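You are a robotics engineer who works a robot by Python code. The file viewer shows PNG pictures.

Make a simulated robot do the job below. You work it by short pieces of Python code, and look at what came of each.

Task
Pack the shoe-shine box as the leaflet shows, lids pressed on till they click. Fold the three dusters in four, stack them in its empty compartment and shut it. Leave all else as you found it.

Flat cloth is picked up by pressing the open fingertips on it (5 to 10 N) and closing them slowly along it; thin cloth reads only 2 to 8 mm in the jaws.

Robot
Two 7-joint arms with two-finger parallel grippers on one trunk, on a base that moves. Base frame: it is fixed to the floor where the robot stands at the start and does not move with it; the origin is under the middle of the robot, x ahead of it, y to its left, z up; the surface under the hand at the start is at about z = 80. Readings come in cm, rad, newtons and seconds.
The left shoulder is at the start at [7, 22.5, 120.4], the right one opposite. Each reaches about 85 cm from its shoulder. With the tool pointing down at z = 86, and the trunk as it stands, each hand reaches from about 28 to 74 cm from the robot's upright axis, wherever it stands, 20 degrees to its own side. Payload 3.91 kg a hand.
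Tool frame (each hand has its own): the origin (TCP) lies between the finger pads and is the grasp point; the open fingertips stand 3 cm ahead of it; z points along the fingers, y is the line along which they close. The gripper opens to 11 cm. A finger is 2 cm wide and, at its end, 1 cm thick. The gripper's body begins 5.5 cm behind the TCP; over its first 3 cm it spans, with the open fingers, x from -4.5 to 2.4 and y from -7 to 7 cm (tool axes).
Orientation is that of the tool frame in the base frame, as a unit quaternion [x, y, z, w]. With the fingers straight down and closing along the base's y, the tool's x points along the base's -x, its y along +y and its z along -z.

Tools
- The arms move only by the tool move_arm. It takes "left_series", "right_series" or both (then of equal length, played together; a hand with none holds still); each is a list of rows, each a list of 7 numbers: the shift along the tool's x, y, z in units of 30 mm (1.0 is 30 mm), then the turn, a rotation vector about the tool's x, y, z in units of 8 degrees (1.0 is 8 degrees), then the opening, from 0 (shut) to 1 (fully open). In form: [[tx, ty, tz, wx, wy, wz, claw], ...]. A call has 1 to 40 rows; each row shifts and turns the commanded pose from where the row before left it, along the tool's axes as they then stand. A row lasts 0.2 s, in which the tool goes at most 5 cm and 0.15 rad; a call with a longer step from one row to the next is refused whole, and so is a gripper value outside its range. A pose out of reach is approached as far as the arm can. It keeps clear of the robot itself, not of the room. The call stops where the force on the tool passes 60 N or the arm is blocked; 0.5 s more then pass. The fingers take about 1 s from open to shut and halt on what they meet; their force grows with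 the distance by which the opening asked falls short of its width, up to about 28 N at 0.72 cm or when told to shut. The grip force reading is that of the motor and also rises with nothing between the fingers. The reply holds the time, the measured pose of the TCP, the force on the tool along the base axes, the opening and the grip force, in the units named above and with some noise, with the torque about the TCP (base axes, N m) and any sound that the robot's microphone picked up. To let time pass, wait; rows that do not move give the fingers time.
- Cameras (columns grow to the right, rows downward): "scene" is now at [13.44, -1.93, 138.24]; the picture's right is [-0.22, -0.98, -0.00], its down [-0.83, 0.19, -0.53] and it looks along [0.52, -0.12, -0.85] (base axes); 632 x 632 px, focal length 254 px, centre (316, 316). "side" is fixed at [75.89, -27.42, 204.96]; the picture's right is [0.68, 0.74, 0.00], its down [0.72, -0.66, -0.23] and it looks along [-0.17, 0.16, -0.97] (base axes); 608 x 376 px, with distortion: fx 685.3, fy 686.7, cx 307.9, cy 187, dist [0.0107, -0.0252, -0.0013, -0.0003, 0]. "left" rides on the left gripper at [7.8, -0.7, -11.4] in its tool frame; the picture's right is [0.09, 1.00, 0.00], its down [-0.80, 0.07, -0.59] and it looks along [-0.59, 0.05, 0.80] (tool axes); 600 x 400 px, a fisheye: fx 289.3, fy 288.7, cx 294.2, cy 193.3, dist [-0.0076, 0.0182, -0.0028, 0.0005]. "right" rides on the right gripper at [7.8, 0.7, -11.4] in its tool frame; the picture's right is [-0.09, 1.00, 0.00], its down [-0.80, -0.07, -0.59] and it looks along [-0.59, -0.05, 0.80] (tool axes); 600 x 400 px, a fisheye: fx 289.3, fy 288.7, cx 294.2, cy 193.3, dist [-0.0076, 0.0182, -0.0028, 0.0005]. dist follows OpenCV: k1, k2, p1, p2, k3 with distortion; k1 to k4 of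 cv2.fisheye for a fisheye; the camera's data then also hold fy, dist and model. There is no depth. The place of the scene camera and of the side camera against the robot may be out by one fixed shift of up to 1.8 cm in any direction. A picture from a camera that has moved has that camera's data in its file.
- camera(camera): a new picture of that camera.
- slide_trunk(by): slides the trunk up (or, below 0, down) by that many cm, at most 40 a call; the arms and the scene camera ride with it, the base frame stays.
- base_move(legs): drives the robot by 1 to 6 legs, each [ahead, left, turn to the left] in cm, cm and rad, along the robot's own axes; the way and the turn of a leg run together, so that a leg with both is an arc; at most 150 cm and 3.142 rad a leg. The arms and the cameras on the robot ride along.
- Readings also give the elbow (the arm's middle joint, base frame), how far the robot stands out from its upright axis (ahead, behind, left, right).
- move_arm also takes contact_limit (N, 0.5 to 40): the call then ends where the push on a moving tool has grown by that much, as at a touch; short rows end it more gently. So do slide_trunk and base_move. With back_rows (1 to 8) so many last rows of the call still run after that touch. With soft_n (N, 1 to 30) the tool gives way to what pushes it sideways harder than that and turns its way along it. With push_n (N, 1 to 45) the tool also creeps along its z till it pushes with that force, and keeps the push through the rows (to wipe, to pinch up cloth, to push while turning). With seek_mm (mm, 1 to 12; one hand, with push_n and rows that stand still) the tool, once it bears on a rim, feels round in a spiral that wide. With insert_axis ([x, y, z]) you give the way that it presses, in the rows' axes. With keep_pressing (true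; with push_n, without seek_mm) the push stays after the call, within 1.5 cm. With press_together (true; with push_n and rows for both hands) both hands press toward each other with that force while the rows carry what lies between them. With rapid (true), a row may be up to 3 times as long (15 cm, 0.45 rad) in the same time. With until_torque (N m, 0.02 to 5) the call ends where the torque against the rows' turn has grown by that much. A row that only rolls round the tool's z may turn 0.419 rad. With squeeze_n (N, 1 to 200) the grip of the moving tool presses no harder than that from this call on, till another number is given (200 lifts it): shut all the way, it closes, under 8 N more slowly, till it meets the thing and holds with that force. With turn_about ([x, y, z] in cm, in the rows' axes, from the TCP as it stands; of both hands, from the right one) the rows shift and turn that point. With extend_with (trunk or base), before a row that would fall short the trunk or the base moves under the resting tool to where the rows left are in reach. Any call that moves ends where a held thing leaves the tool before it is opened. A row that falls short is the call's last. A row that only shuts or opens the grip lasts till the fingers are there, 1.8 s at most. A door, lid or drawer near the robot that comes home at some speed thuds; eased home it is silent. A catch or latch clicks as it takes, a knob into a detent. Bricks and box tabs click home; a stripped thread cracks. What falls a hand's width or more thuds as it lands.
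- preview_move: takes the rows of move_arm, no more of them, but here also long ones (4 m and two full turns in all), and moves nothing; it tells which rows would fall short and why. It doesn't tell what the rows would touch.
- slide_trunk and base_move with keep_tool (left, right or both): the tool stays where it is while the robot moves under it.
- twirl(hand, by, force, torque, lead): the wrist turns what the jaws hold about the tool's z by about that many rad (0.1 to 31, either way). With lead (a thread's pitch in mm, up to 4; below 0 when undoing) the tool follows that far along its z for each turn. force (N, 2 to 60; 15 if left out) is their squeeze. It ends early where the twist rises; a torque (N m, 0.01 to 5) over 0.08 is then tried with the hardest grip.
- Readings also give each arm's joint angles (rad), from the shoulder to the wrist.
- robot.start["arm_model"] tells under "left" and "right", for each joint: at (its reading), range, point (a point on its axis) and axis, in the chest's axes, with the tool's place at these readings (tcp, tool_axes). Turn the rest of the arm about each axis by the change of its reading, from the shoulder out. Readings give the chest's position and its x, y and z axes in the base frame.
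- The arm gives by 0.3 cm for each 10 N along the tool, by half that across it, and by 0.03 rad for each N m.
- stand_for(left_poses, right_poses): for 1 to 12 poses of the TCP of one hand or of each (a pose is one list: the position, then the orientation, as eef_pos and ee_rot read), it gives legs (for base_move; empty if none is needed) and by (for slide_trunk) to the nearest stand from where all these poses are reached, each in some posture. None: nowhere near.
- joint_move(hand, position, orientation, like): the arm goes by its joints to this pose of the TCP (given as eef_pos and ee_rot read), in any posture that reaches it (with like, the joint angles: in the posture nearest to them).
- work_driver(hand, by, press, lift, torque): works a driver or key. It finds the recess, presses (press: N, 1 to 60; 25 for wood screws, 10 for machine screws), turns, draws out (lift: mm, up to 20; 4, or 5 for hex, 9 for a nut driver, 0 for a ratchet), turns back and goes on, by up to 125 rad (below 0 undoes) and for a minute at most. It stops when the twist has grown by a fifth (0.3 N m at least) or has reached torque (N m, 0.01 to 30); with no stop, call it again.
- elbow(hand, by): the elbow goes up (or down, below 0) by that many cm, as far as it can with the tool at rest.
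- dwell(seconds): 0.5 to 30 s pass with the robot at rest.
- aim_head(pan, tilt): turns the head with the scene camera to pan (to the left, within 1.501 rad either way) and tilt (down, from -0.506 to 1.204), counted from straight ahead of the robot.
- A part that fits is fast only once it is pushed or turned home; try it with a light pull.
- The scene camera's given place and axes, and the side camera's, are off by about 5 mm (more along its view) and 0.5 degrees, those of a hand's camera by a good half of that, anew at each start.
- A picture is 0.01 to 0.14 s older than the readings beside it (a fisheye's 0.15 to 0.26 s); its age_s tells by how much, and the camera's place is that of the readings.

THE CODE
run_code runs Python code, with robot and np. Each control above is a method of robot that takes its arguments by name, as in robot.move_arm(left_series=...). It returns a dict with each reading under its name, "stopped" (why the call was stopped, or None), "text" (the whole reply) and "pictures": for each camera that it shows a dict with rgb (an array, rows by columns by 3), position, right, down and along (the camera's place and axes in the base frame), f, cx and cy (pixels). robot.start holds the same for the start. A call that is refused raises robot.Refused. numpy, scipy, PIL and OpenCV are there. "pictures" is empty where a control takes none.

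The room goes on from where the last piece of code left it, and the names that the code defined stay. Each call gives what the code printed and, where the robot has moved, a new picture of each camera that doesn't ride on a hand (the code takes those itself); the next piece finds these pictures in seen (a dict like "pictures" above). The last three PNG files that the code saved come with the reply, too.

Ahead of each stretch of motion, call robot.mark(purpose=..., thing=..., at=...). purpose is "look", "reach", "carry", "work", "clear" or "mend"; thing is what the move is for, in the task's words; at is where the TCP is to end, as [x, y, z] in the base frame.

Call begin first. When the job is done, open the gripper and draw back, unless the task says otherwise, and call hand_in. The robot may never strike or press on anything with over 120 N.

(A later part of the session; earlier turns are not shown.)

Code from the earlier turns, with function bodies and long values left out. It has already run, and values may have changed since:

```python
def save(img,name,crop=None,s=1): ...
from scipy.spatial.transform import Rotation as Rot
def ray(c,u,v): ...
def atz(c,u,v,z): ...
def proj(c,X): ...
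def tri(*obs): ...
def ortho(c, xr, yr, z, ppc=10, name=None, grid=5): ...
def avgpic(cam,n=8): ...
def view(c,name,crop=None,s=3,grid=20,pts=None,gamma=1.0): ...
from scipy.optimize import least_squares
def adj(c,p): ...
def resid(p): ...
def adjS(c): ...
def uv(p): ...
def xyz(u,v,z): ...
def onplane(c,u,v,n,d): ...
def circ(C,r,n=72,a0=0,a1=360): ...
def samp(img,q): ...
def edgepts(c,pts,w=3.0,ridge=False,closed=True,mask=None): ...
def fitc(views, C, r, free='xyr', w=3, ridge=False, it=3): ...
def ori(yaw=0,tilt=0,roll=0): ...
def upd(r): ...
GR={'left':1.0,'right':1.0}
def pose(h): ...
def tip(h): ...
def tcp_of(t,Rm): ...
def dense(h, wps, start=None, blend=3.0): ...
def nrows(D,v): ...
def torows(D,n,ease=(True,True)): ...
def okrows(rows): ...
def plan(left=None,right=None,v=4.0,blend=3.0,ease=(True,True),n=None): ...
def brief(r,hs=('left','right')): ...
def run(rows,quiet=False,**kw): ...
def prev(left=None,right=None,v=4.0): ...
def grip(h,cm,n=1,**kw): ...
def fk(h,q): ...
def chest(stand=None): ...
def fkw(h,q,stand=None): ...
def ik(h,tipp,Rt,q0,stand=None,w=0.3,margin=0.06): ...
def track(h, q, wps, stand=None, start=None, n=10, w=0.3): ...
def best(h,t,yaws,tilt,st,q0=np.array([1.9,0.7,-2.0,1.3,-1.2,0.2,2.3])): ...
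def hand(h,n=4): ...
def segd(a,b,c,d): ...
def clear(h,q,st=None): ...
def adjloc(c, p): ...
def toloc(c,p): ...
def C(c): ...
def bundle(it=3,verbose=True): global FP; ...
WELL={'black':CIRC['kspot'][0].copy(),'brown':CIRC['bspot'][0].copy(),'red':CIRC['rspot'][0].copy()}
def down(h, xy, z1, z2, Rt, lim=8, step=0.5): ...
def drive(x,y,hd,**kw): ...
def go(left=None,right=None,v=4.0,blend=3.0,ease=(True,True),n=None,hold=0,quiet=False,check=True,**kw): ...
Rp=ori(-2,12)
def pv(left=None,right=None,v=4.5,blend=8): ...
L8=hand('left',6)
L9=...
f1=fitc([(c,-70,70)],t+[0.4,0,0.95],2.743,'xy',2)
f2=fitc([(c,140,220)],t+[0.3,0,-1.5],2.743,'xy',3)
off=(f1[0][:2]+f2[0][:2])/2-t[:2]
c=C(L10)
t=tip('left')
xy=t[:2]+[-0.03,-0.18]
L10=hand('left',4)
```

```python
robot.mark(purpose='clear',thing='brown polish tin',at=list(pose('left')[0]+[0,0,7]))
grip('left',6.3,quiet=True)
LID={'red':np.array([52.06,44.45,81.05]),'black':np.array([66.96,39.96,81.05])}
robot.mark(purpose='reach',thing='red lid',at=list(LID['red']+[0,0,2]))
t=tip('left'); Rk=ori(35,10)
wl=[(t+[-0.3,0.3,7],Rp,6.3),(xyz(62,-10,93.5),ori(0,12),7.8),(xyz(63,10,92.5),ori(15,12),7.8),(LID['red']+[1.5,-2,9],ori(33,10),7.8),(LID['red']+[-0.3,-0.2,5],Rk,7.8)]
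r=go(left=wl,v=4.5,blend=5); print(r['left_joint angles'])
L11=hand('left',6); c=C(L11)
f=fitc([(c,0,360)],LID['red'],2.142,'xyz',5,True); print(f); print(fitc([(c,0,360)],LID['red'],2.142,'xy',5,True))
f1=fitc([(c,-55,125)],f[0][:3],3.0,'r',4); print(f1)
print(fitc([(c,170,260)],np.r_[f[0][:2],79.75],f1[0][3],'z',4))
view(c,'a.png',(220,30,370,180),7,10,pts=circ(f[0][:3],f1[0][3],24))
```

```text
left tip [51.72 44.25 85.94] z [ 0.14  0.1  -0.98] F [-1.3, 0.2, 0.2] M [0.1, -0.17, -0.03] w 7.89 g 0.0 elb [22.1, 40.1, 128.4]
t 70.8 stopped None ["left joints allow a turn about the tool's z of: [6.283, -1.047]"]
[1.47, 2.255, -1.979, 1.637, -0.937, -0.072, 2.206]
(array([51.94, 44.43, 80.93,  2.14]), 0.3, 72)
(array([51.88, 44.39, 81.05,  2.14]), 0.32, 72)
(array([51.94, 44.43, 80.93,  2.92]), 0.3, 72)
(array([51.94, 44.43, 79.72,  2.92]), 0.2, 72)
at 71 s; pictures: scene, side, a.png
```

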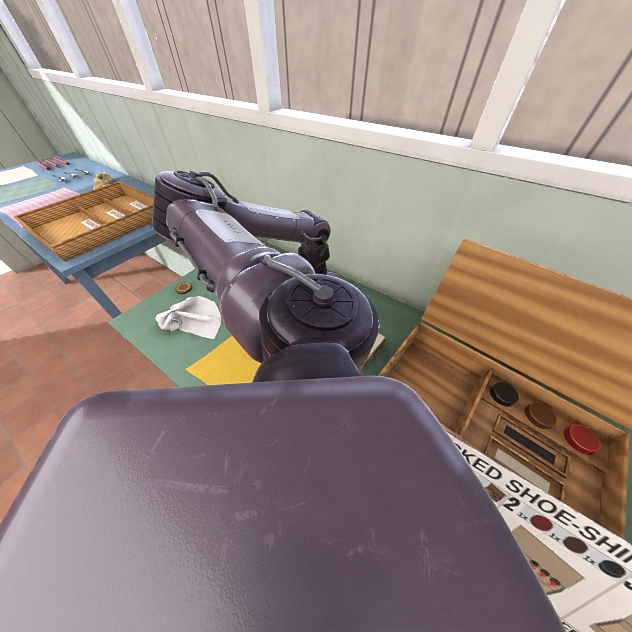

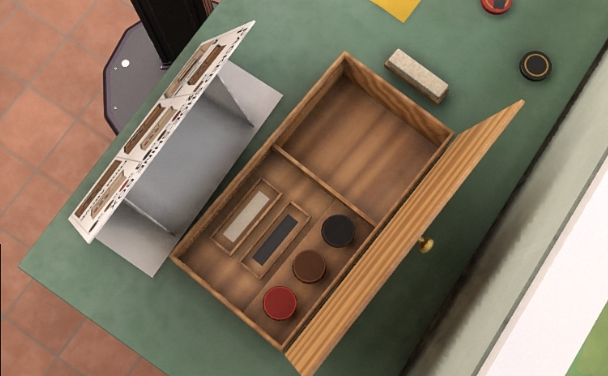

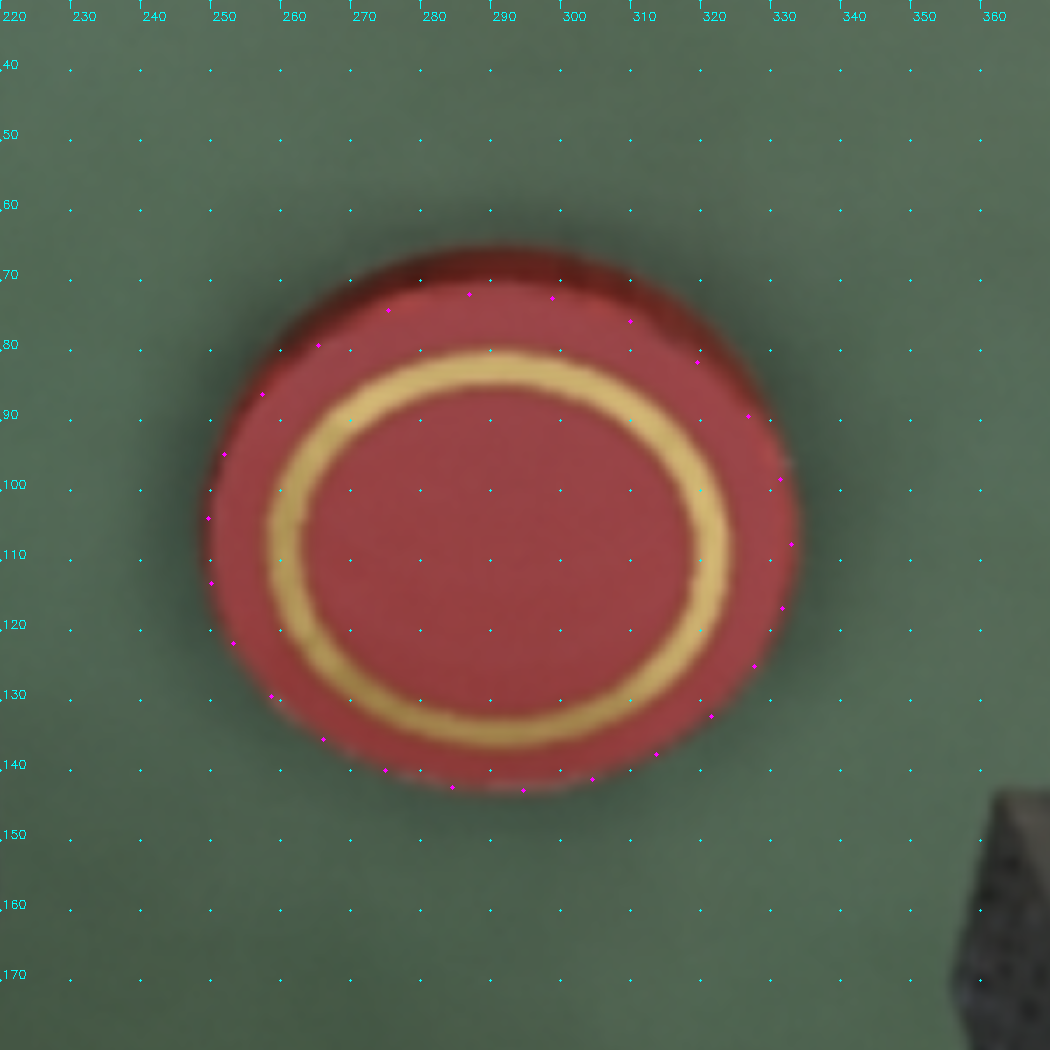

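```python
def fwd(Rm):
    d=Rm[:,2].copy(); d[2]=0
    if np.linalg.norm(d)<0.02: d=-Rm[:,0].copy(); d[2]=0
    return d/np.linalg.norm(d)
tl=np.array([51.94,44.43,80.08])+0.08*fwd(Rk)
r=go(left=[(tl+[0,0,2.5],Rk,7.4),(tl,Rk,7.4)],v=1.6)
r=grip('left',4.5,2)
L12=hand('left',6); c=C(L12); t=tip('left')
print(fitc([(c,0,360)],LID['red'],2.142,'xyz',5,True))
if r['left_gripper_width']>5.5:
    robot.mark(purpose='carry',thing='red lid onto the red tin',at=[67.65,-26.85,90])
    Rq=ori(-2,10); Tr=np.array([67.64,-26.84,87.7])
    wl=[(tl+[1.5,-2,8],Rk),(xyz(63,14,93),ori(15,10)),(xyz(61.5,-10,93),ori(0,10)),(Tr+[-0.3,1,5.5],Rq),(Tr+[0.08,0,3],Rq)]
    r=go(left=wl,v=4.5,blend=5); print(r['left_joint angles'])
    L13=hand('left',6); c=C(L13); t=tip('left')
    view(c,'a.png',(120,20,470,260),4,10,pts=np.r_[circ(Tr,2.743,36)])
```

```text
left tip [52.05 44.45 80.16] z [ 0.14  0.1  -0.98] F [0.7, -2.3, 2.1] M [0.55, -0.09, -0.14] w 7.4 g 0.1 elb [24.7, 39.9, 126.1]
t 72.3 stopped None ["left joints allow a turn about the tool's z of: [5.76, -1.222]"]
left tip [51.96 44.42 80.16] z [ 0.14  0.1  -0.98] F [-0.5, -2.6, 2.9] M [0.43, -0.03, -0.09] w 5.93 g 28.1 elb [24.6, 39.9, 126.1]
t 73.5 stopped None ["left joints allow a turn about the tool's z of: [5.76, -1.222]"]
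(array([52.23, 44.64, 80.64,  2.14]), 0.28, 63)
left tip [ 67.61 -26.8   90.86] z [ 0.18 -0.01 -0.98] F [-1.3, 1.1, 1.2] M [-0.03, -0.15, -0.13] w 5.93 g 27.8 elb [49.1, -1.2, 125.1]
t 78.7 stopped None ["left joints allow a turn about the tool's z of: [6.109, -0.349]"]
[1.506, 0.332, -1.737, 0.827, -1.307, -0.084, 2.698]
at 79 s; pictures: scene, side, a.png
```

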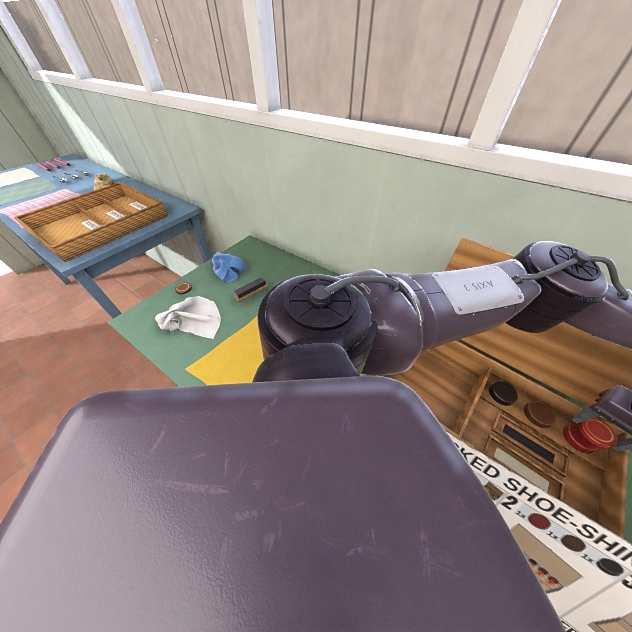

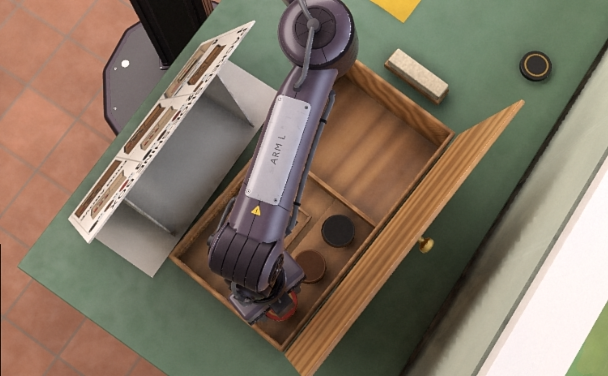

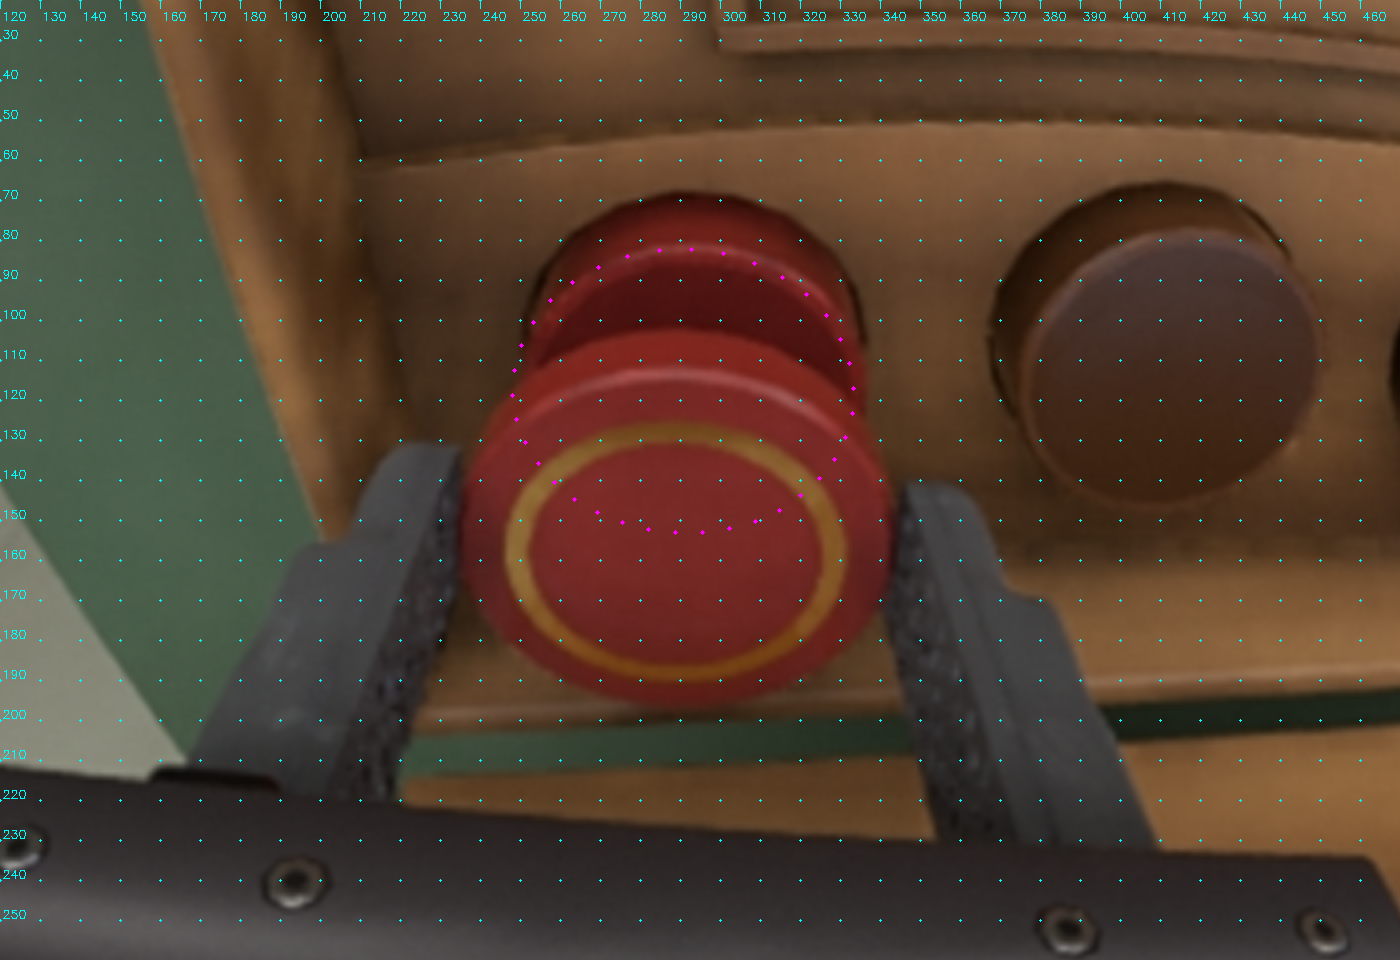

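```python
def ringfit(c,C0,r=2.142,free='xyz',w=8):
    p=np.r_[C0,r,0,0].astype(float); idx=['xyzrab'.index(k) for k in free]
    def pts(p):
        q=circ([0,0,0],p[3],72); return p[:3]+Rot.from_rotvec([p[4],p[5],0]).apply(q)
    for it in range(4):
        q=proj(c,pts(p)); tt=np.roll(q,-1,0)-np.roll(q,1,0); tt/=np.linalg.norm(tt,axis=1)[:,None]; n=np.stack([tt[:,1],-tt[:,0]],-1)
        s=np.arange(-w,w+.01,0.2); v=samp(c['rgb'],q[:,None]+n[:,None]*s[None,:,None]); g=v[...,1]-v[...,2]
        g=g-np.percentile(g,25,axis=1)[:,None]; g=np.clip(g-0.4*g.max(1)[:,None],0,None)
        e=q+n*((g*s).sum(1)/g.sum(1))[:,None]
        def f(x):
            z=p.copy(); z[idx]=x; return ((proj(c,pts(z))-e)*n).sum(1)
        so=least_squares(f,p[idx],loss='cauchy',f_scale=0.4); p[idx]=so.x; w=max(5.5,w*0.8)
    p[4:]=np.degrees(p[4:]); return p.round(2),round(float(np.median(abs(so.fun))),2)
print('table',ringfit(C(L11),LID['red']),ringfit(C(L11),LID['red'],free='xyzab'))
print('gripped',ringfit(C(L12),LID['red']),ringfit(C(L12),LID['red'],free='xyzab'),L12['pose'][0]+3*L12['pose'][1][:,2])
print('now',ringfit(c,t+[0,0,0.8]),ringfit(c,t+[0,0,0.8],free='xyzab'),t)
print('tin',fitc([(c,105,255)],Tr,2.743,'xy',2.5),fitc([(c,105,130),(c,230,255)],Tr,2.743,'xy',2.5))
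print('well',fitc([(c,100,260)],np.array([67.65,-26.8,86.05]),2.96,'xy',2.5))
print('brown',fitc([(c,-60,100)],np.array([66.45,-18.85,87.7]),2.743,'xy',3))
print('skirt',fitc([(c,140,220)],t+[0,0,-0.25],3.02,'xy',4))
```

```text
table (array([51.94, 44.43, 80.94,  2.14,  0.  ,  0.  ]), 0.03) (array([51.95, 44.43, 80.92,  2.14,  0.02, -0.28]), 0.03)
gripped (array([52.01, 44.47, 80.91,  2.14,  0.  ,  0.  ]), 0.04) (array([52.01, 44.47, 80.91,  2.14, -0.05, -0.08]), 0.04) [51.96 44.42 80.16]
now (array([ 67.67, -26.83,  91.66,   2.14,   0.  ,   0.  ]), 0.07) (array([ 67.68, -26.83,  91.64,   2.14,  -0.26,  -0.27]), 0.04) [ 67.61 -26.8   90.86]
tin (array([ 67.69, -26.88,  87.7 ,   2.74]), 0.55, 61) (array([ 67.83, -26.81,  87.7 ,   2.74]), 0.28, 122)
well (array([ 67.58, -26.7 ,  86.05,   2.96]), 0.2, 72)
brown (array([ 66.18, -18.83,  87.7 ,   2.74]), 0.29, 70)
skirt (array([ 67.68, -26.82,  90.61,   3.02]), 0.11, 72)
at 79 s; pictures: none, as the robot has not moved
```

```python
view(c,'a.png',(235,55,350,135),11,5,pts=np.r_[circ([67.65,-26.7,87.7],2.743,48),circ([67.58,-26.7,86.05],2.96,48)],gamma=0.7)
for nm,cc in (('L8',L8),('L9',L9),('L10',L10)):
    cq=C(cc)
    a=fitc([(cq,-70,70)],Tr,2.743,'xy',2.5); b=fitc([(cq,130,250)],np.array([67.65,-26.8,86.05]),2.96,'xy',2.5)
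    print(nm,a,b,a[0][:2]-b[0][:2])
view(C(L8),'b.png',(235,35,350,135),10,5,pts=np.r_[circ([67.64,-26.84,87.7],2.743,48),circ([67.58,-26.85,86.05],2.96,48)],gamma=0.7)
```

```text
L8 (array([ 67.63, -26.84,  87.7 ,   2.74]), 0.19, 72) (array([ 67.61, -26.87,  86.05,   2.96]), 0.2, 72) [0.02 0.03]
L9 (array([ 67.71, -26.67,  87.7 ,   2.74]), 0.11, 69) (array([ 67.65, -26.69,  86.05,   2.96]), 0.19, 70) [0.06 0.02]
L10 (array([ 67.58, -26.7 ,  87.7 ,   2.74]), 0.19, 53) (array([ 67.55, -26.77,  86.05,   2.96]), 0.21, 69) [0.02 0.07]
at 79 s; pictures: a.png, b.png
```

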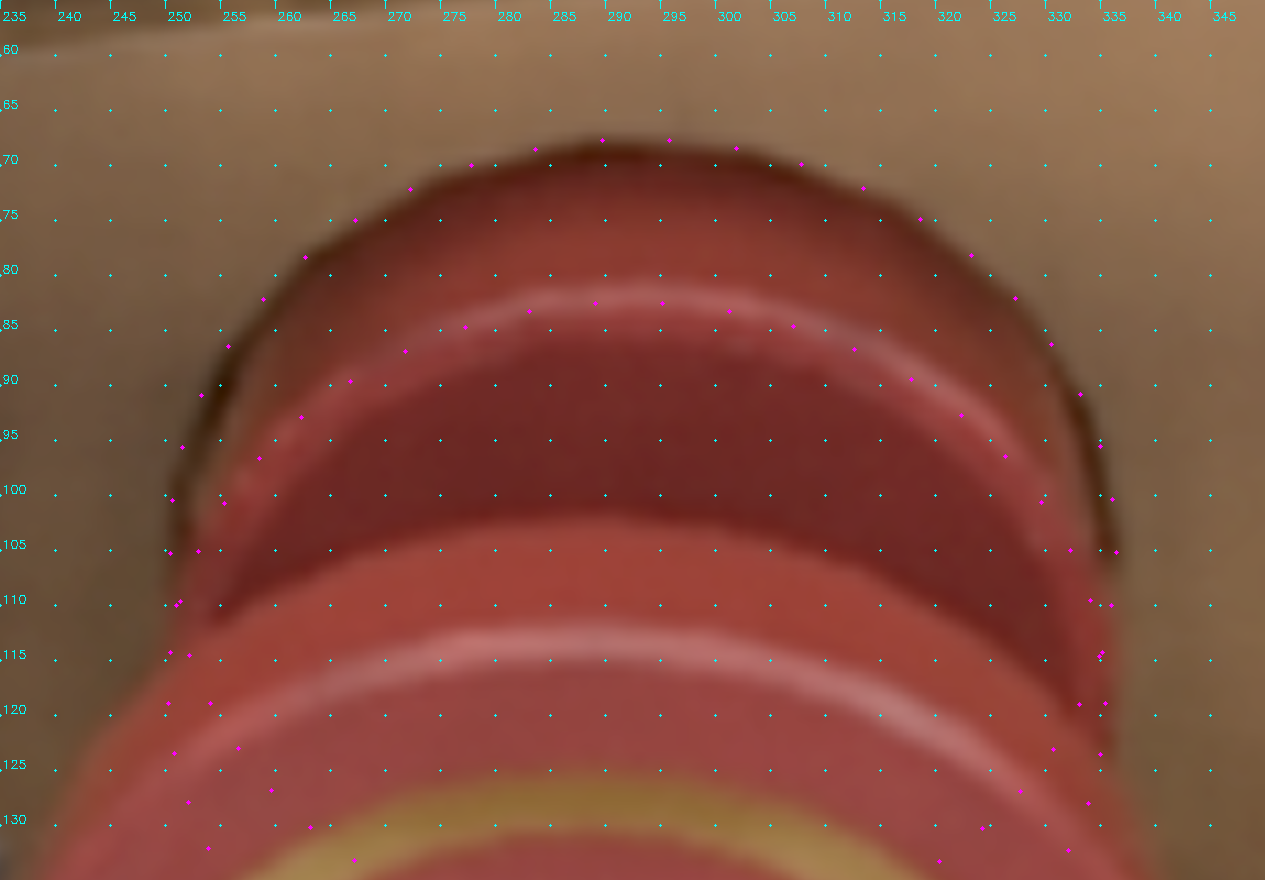

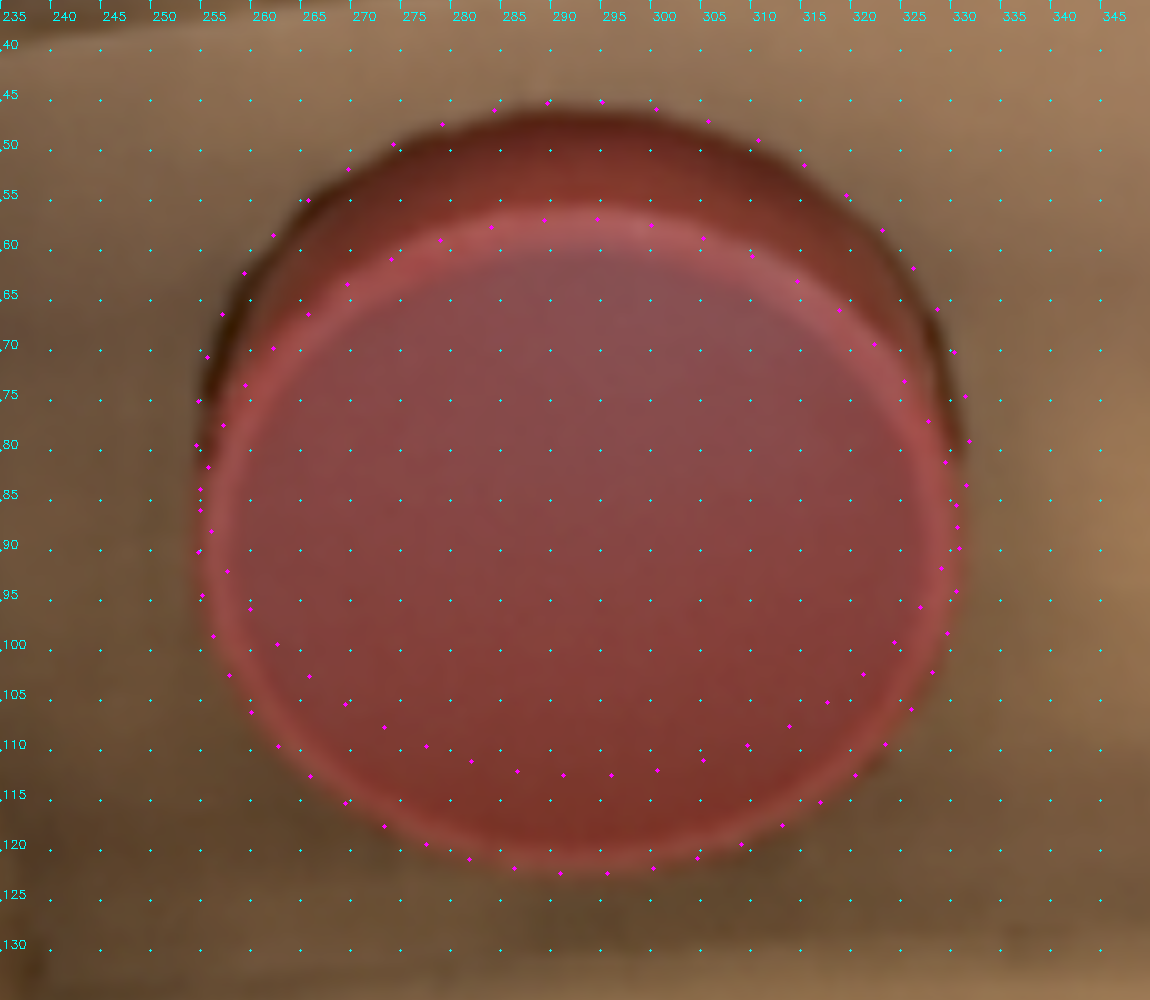

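```python
def lidcheck(W0,Rt):
    cc=hand('left',6); c=C(cc); t=tip('left')
    a=ringfit(c,t+[0,0,0.8]); b=fitc([(c,120,240)],np.r_[W0[:2],86.05],2.96,'xy',3)
    print('tip',t,'lid',a,'well',b,'well-lid',b[0][:2]-a[0][:2])
    view(c,'a.png',(215,55,365,215),7,10,pts=circ(b[0][:3],2.96,48),gamma=0.7)
    return b[0][:2]-a[0][:2]
t=tip('left')
r=go(left=[(np.r_[t[:2]+[-0.07,0.16],88.5],Rq)],v=1.0)
d=lidcheck(Tr,Rq)
```

```text
left tip [ 67.56 -26.64  88.44] z [ 0.17 -0.01 -0.98] F [-0.2, 0.5, 1.5] M [-0.01, 0.02, -0.01] w 5.93 g 27.9 elb [48.8, -1.6, 123.9]
t 80.0 stopped None ["left joints allow a turn about the tool's z of: [6.109, -0.524]"]
tip [ 67.56 -26.64  88.44] lid (array([ 67.66, -26.66,  89.19,   2.14,   0.  ,   0.  ]), 0.05) well (array([ 67.56, -26.81,  86.05,   2.96]), 0.19, 72) well-lid [-0.1  -0.15]
at 80 s; pictures: scene, side, a.png
```

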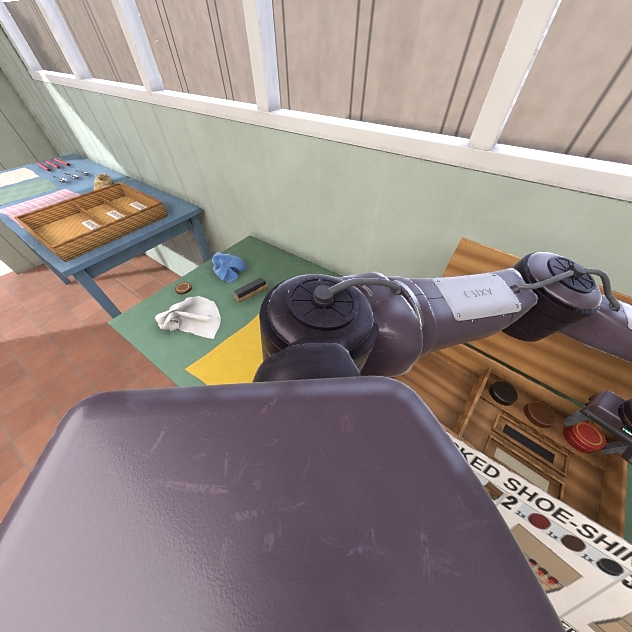

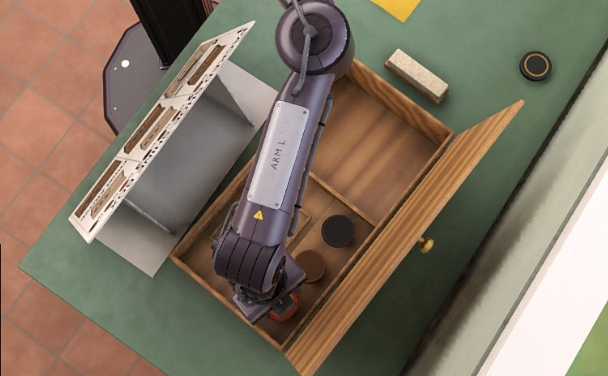

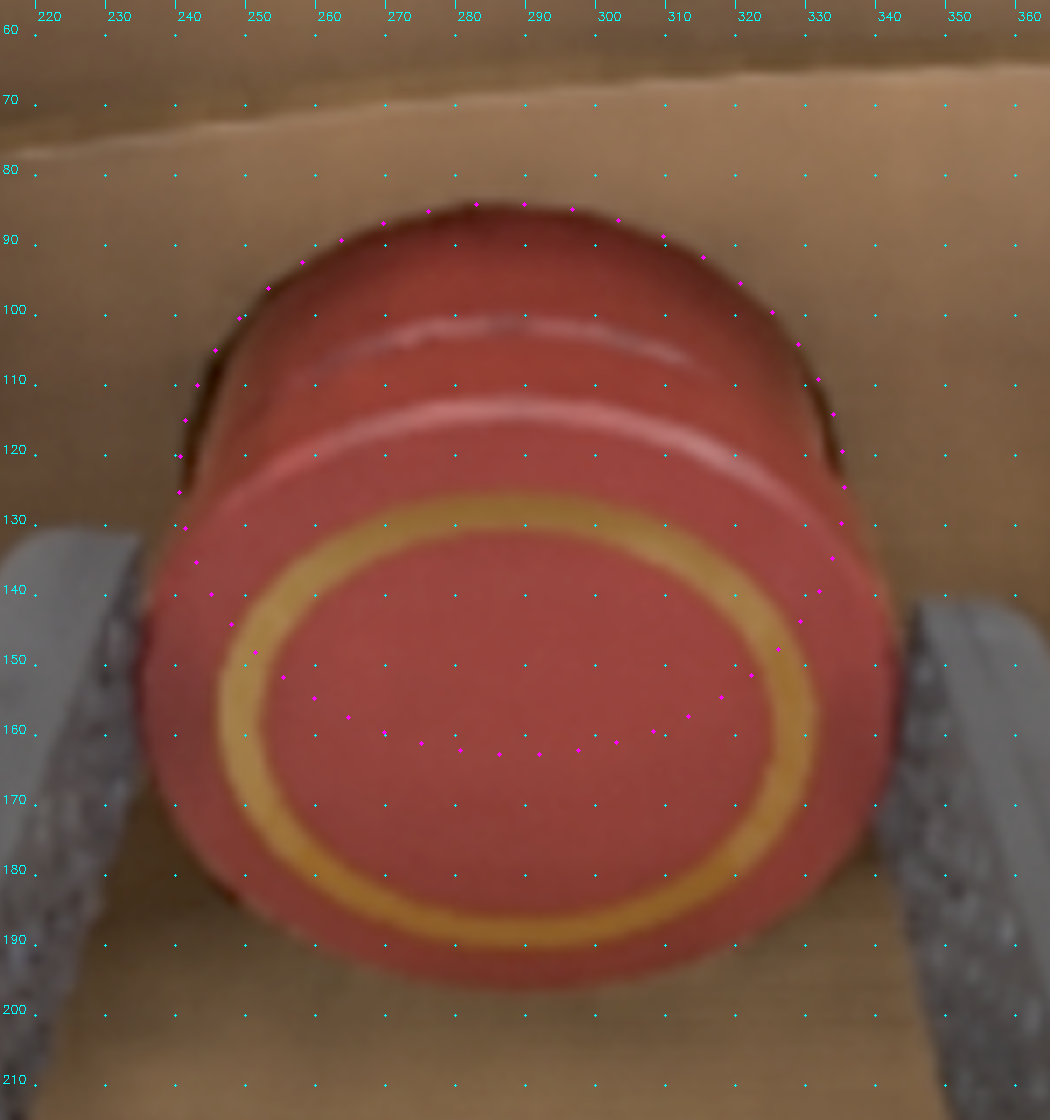

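```python
robot.mark(purpose='work',thing='press the red lid home',at=[67.0,-26.7,90])
t=tip('left'); xy=t[:2]+[-0.06,-0.08]
r=go(left=[(np.r_[xy,88.2],Rq),(np.r_[xy,86.6],Rq)],v=0.4,blend=0.02,contact_limit=8)
d=lidcheck(Tr,Rq)
```

```text
left tip [ 67.59 -26.73  87.3 ] z [ 0.18 -0.01 -0.98] F [-1.2, 0.4, 2.9] M [0.16, -0.11, -0.05] w 5.93 g 27.7 elb [48.5, -2.0, 123.2]
t 81.8 stopped stopped in row 6 (left hand): the force on the tool changed by as much as was asked; the commanded pose now lies on the row's line, as far along as the tool got ["left joints allow a turn about the tool's z of: [6.109, -0.524]", "stopped in row 6 (left hand): the force on the tool changed by as much as was asked; the commanded pose now lies on the row's line, as far along as the tool got"]
tip [ 67.59 -26.73  87.3 ] lid (array([ 67.66, -26.76,  88.07,   2.14,   0.  ,   0.  ]), 0.05) well (array([ 67.57, -26.84,  86.05,   2.96]), 0.21, 72) well-lid [-0.09 -0.08]
at 82 s; pictures: scene, side, a.png
```

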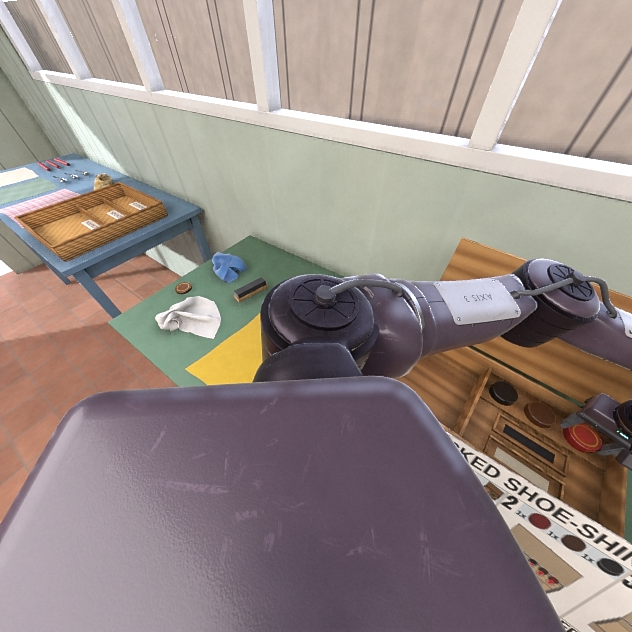

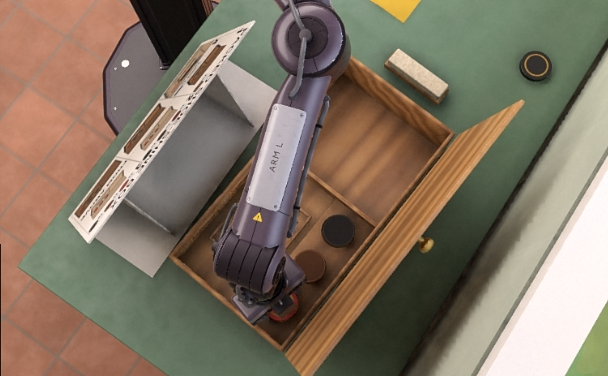

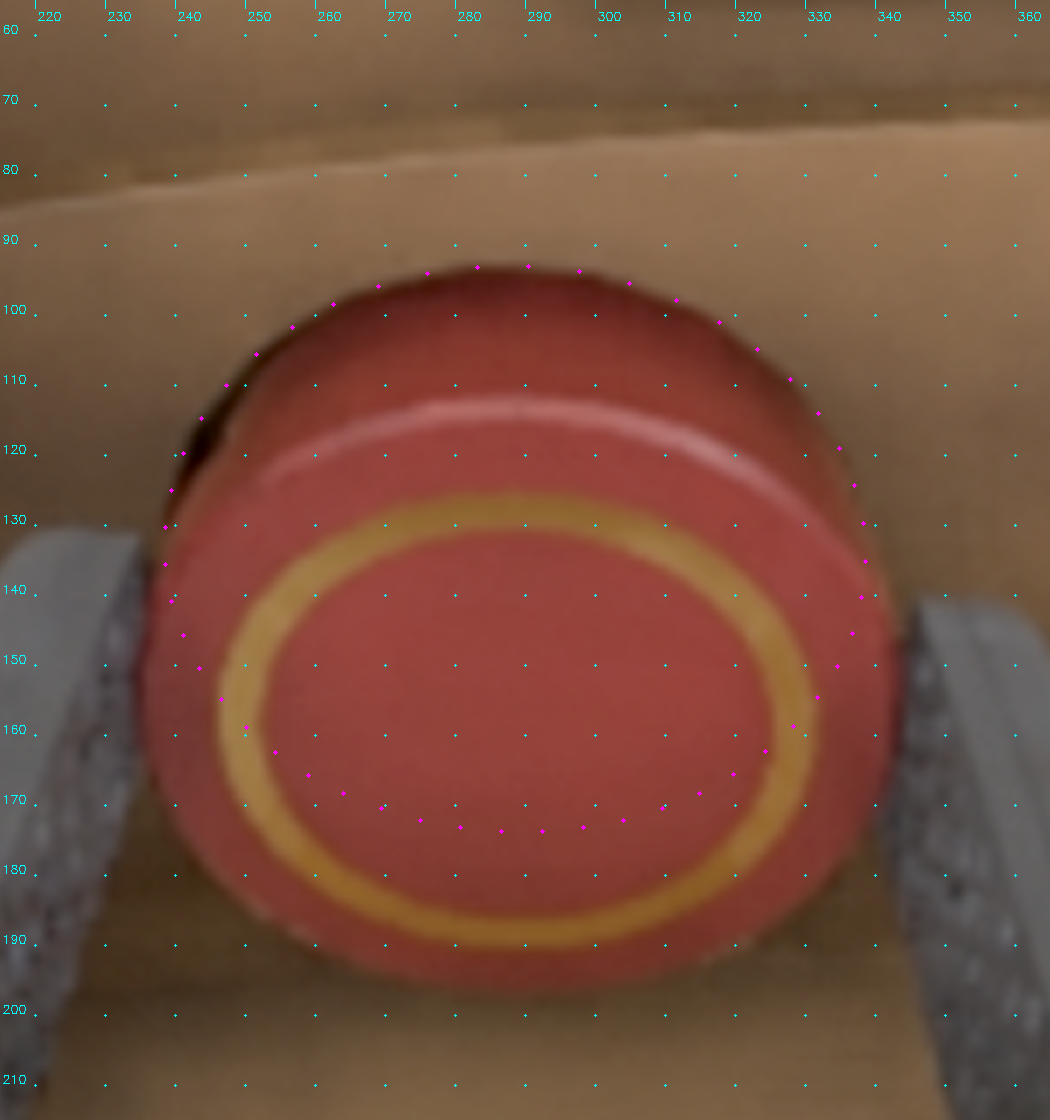

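```python
t=tip('left')
r=go(left=[(t+[0,0,-1.15],Rq)],v=0.25,contact_limit=28)
d=lidcheck(Tr,Rq)
```

```text
left tip [ 67.59 -26.72  86.92] z [ 0.17 -0.01 -0.98] F [-2.0, -0.1, 18.3] M [0.45, -0.34, 0.08] w 5.97 g 27.9 elb [48.3, -2.3, 122.9]
t 83.3 stopped None ["left joints allow a turn about the tool's z of: [6.109, -0.524]"]
tip [ 67.59 -26.72  86.92] lid (array([ 67.66, -26.75,  87.91,   2.14,   0.  ,   0.  ]), 0.05) well (array([ 67.53, -26.86,  86.05,   2.96]), 0.29, 72) well-lid [-0.13 -0.11]
at 83 s; pictures: scene, side, a.png
```

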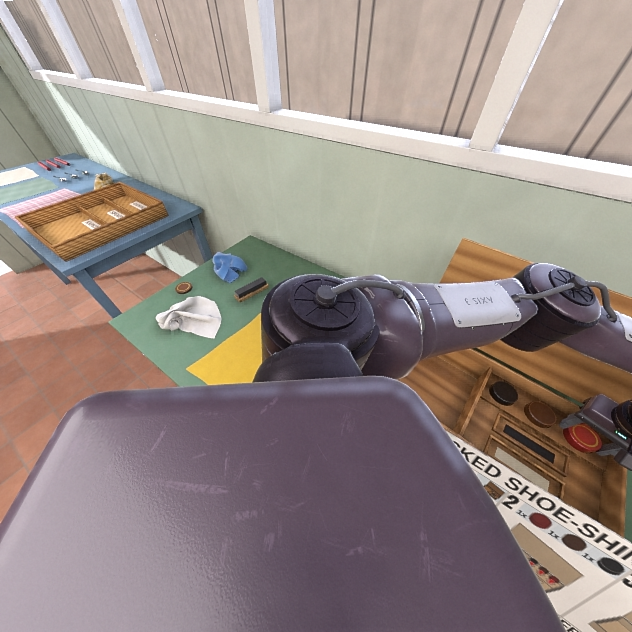

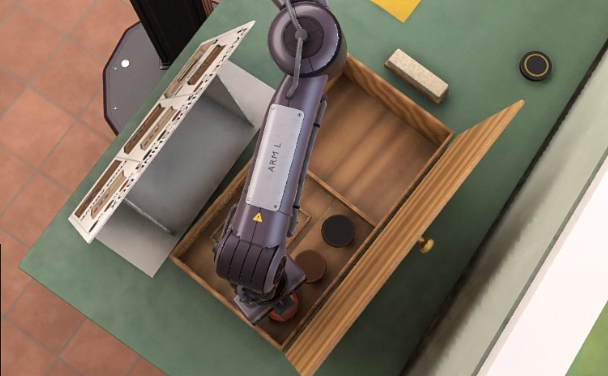

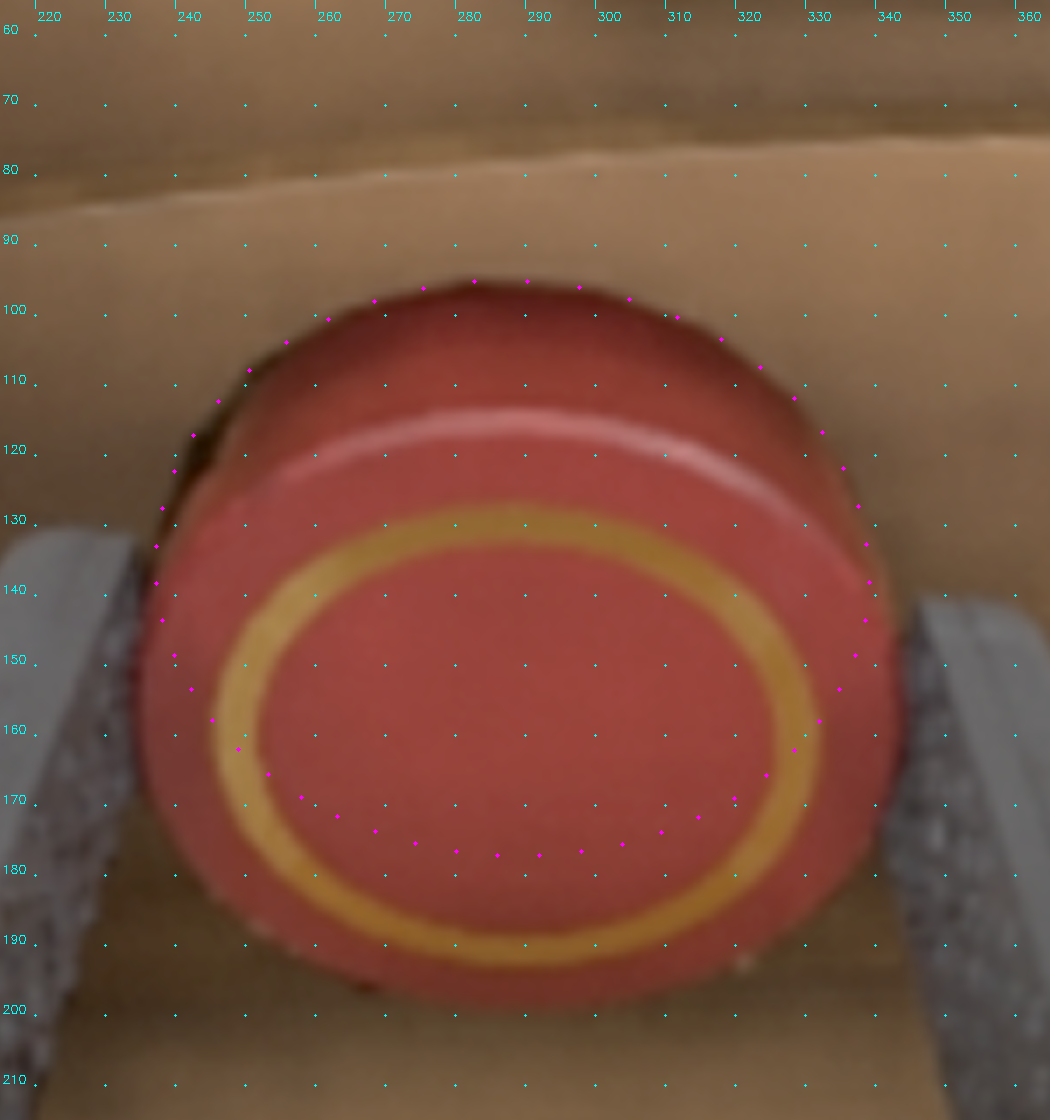

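```python
print(r['text'])
t=tip('left')
r=go(left=[(t+[0,0,-0.6],Rq)],v=0.25,contact_limit=18)
print(r['text'])
d=lidcheck(Tr,Rq)
```

```text
t: 83.3
left_eef_pos: [67.07, -26.7, 89.87]
left_ee_rot: [0.017, 0.996, -0.002, 0.087]
left_wrist_force: [-2.0, -0.1, 18.3]
left_moment: [0.45, -0.34, 0.08]
left_gripper_width: 5.97
left_finger_force: 27.9
left_joint angles: [1.429, 0.283, -1.747, 0.717, -1.239, -0.08, 2.641]
left_elbow: [48.3, -2.3, 122.9]
right_eef_pos: [12.42, -69.71, 119.42]
right_ee_rot: [0.311, 0.936, -0.049, 0.158]
right_wrist_force: [2.0, 0.1, -1.2]
right_moment: [-0.02, 0.13, -0.02]
right_gripper_width: 7.85
right_finger_force: 0.0
right_joint angles: [2.834, 1.243, -2.539, 1.672, -1.477, 0.258, 1.869]
right_elbow: [-19.0, -51.0, 137.0]
left joints allow a turn about the tool's z of: [6.109, -0.524]
trunk travel left (down, up): [-76.8, 17.2]
robot x, y, heading: [1.94, -3.41, -0.648]
stands out: [70.0, 26.0, 36.0, 58.0]
chest position: [2.15, -3.97, 127.31]
chest axes: [[0.7965, -0.6046, -0.0019], [0.6046, 0.7965, 0.002], [0.0003, -0.0027, 1.0]]
head pan, tilt: [1.499, 0.852]
left tip [ 67.61 -26.75  86.39] z [ 0.17 -0.01 -0.98] F [-0.4, 1.7, 19.6] M [0.27, 0.0, 0.1] w 5.97 g 27.8 elb [48.1, -2.6, 122.5]
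t 84.2 stopped None ["left joints allow a turn about the tool's z of: [6.109, -3.665]"]
t: 84.2
left_eef_pos: [67.09, -26.73, 89.34]
left_ee_rot: [0.017, 0.996, -0.002, 0.087]
left_wrist_force: [-0.4, 1.7, 19.6]
left_moment: [0.27, 0.0, 0.1]
left_gripper_width: 5.97
left_finger_force: 27.8
left_joint angles: [1.419, 0.271, -1.749, 0.695, -1.23, -0.079, 2.634]
left_elbow: [48.1, -2.6, 122.5]
right_eef_pos: [12.38, -69.7, 119.45]
right_ee_rot: [0.311, 0.936, -0.049, 0.158]
right_wrist_force: [1.9, 0.2, -1.2]
right_moment: [-0.02, 0.13, -0.02]
right_gripper_width: 7.85
right_finger_force: 0.1
right_joint angles: [2.834, 1.244, -2.539, 1.672, -1.478, 0.258, 1.868]
right_elbow: [-19.1, -51.0, 137.0]
left joints allow a turn about the tool's z of: [6.109, -3.665]
trunk travel left (down, up): [-76.8, 17.2]
robot x, y, heading: [1.94, -3.42, -0.648]
stands out: [70.0, 26.0, 35.0, 58.0]
chest position: [2.13, -3.96, 127.31]
chest axes: [[0.7965, -0.6046, -0.0016], [0.6046, 0.7965, 0.002], [0.0, -0.0026, 1.0]]
head pan, tilt: [1.499, 0.852]
tip [ 67.61 -26.75  86.39] lid (array([ 67.64, -26.79,  87.92,   2.14,   0.  ,   0.  ]), 0.04) well (array([ 67.51, -26.86,  86.05,   2.96]), 0.19, 72) well-lid [-0.13 -0.07]
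at 84 s; pictures: scene, side, a.png
```

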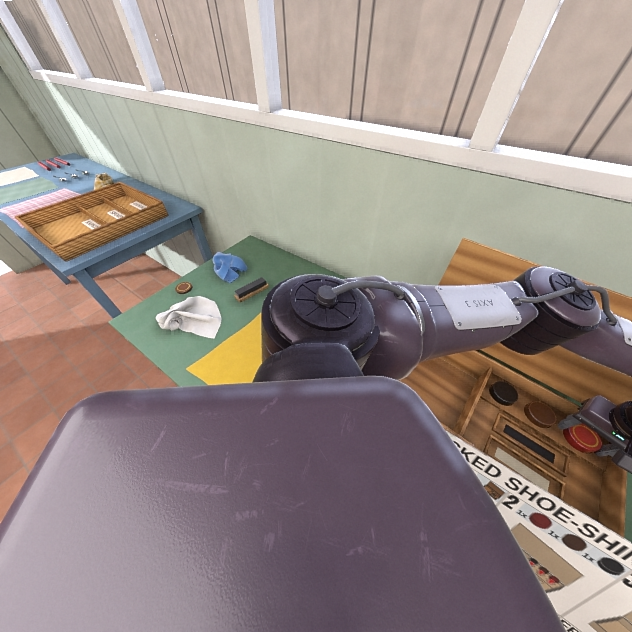

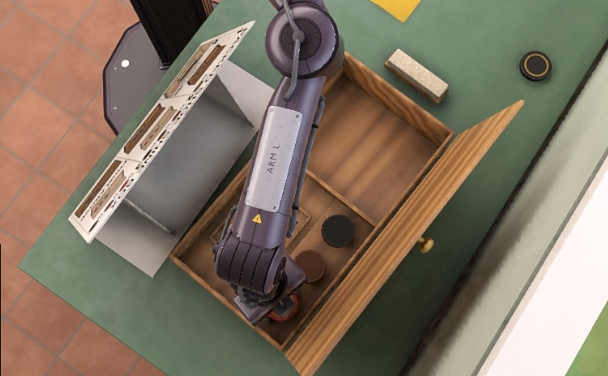

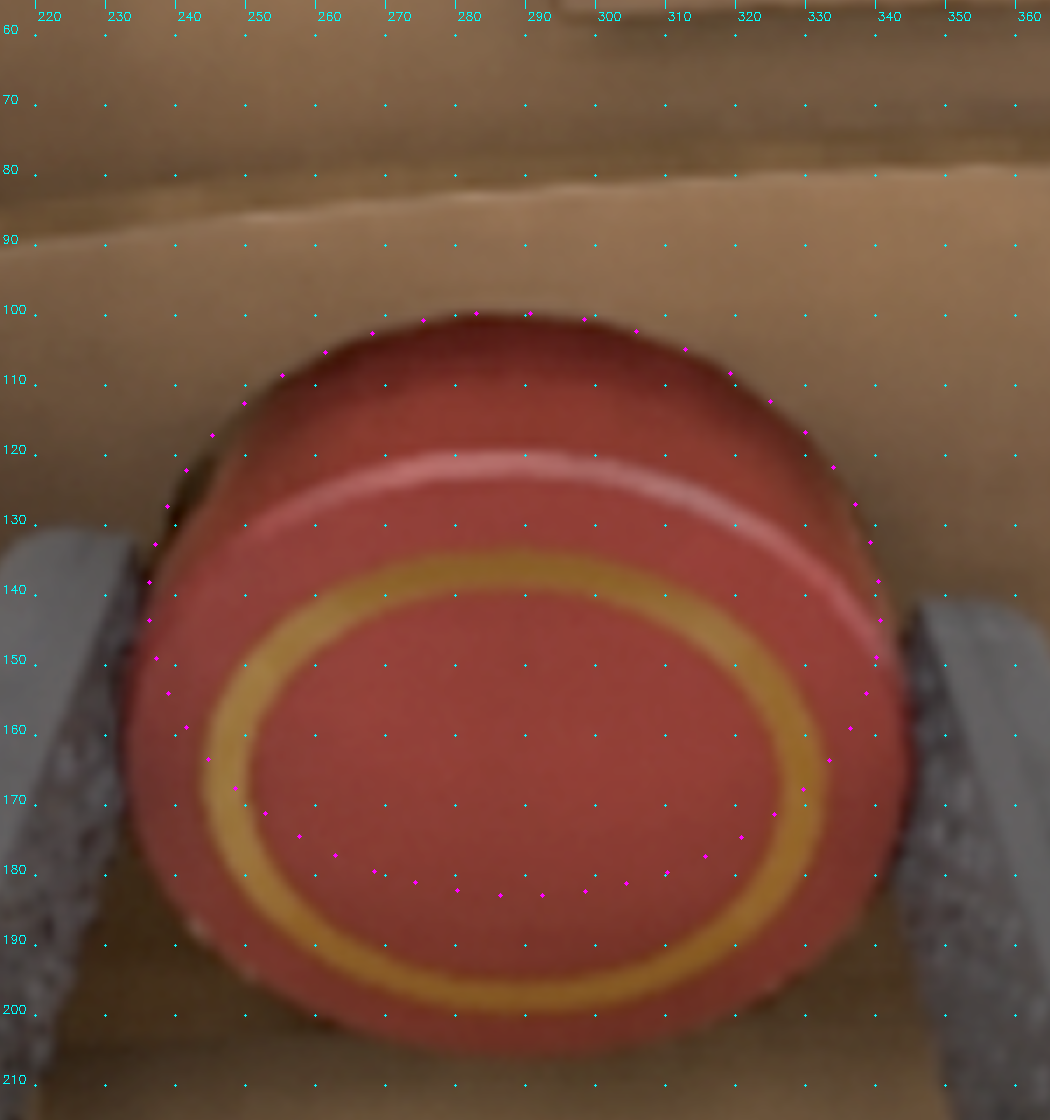

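```python
def shift(h,d,n=1,g=None,**kw):
    p,Rm=pose(h); s=Rm.T@np.asarray(d,float)/3/n
    return run({h+'_series':[[float(s[0]),float(s[1]),float(s[2]),0,0,0,GR[h] if g is None else g/11]]*n},**kw)
def presslid(cen,Rt,F=38,unload=0.55):
    p,Rm=pose('left'); s=Rm.T@np.array([0,0,unload])/3
    run({'left_series':[[float(s[0]),float(s[1]),float(s[2]),0,0,0,GR['left']],[0,0,0,0,0,0,6.7/11]]},quiet=True)
    t=tip('left'); a=np.r_[cen[:2],0]+0.9*fwd(Rt)
    go(left=[(np.r_[t[:2],89.0],Rt,6.7),(a+[0,0,89.3],Rt,5.5)],v=1.5,quiet=True)
    grip('left',3.0,quiet=True)
    r=go(left=[(a+[0,0,88.4],Rt),(a+[0,0,86.6],Rt)],v=0.4,contact_limit=F,blend=0.02)
    return r
r=presslid(np.array([67.64,-26.79]),Rq)
cc=hand('left'); view(C(cc),'a.png',(215,55,365,215),6,0,gamma=0.7)
```

```text
left tip [ 68.55 -26.91  88.16] z [ 0.18 -0.01 -0.98] F [-2.2, 2.9, 32.7] M [0.08, 0.03, -0.07] w 3.04 g 0.1 elb [48.0, -3.2, 123.2]
t 89.0 stopped None ["left joints allow a turn about the tool's z of: [6.109, -3.84]", 'heard: snap']
at 89 s; pictures: scene, side, a.png
```

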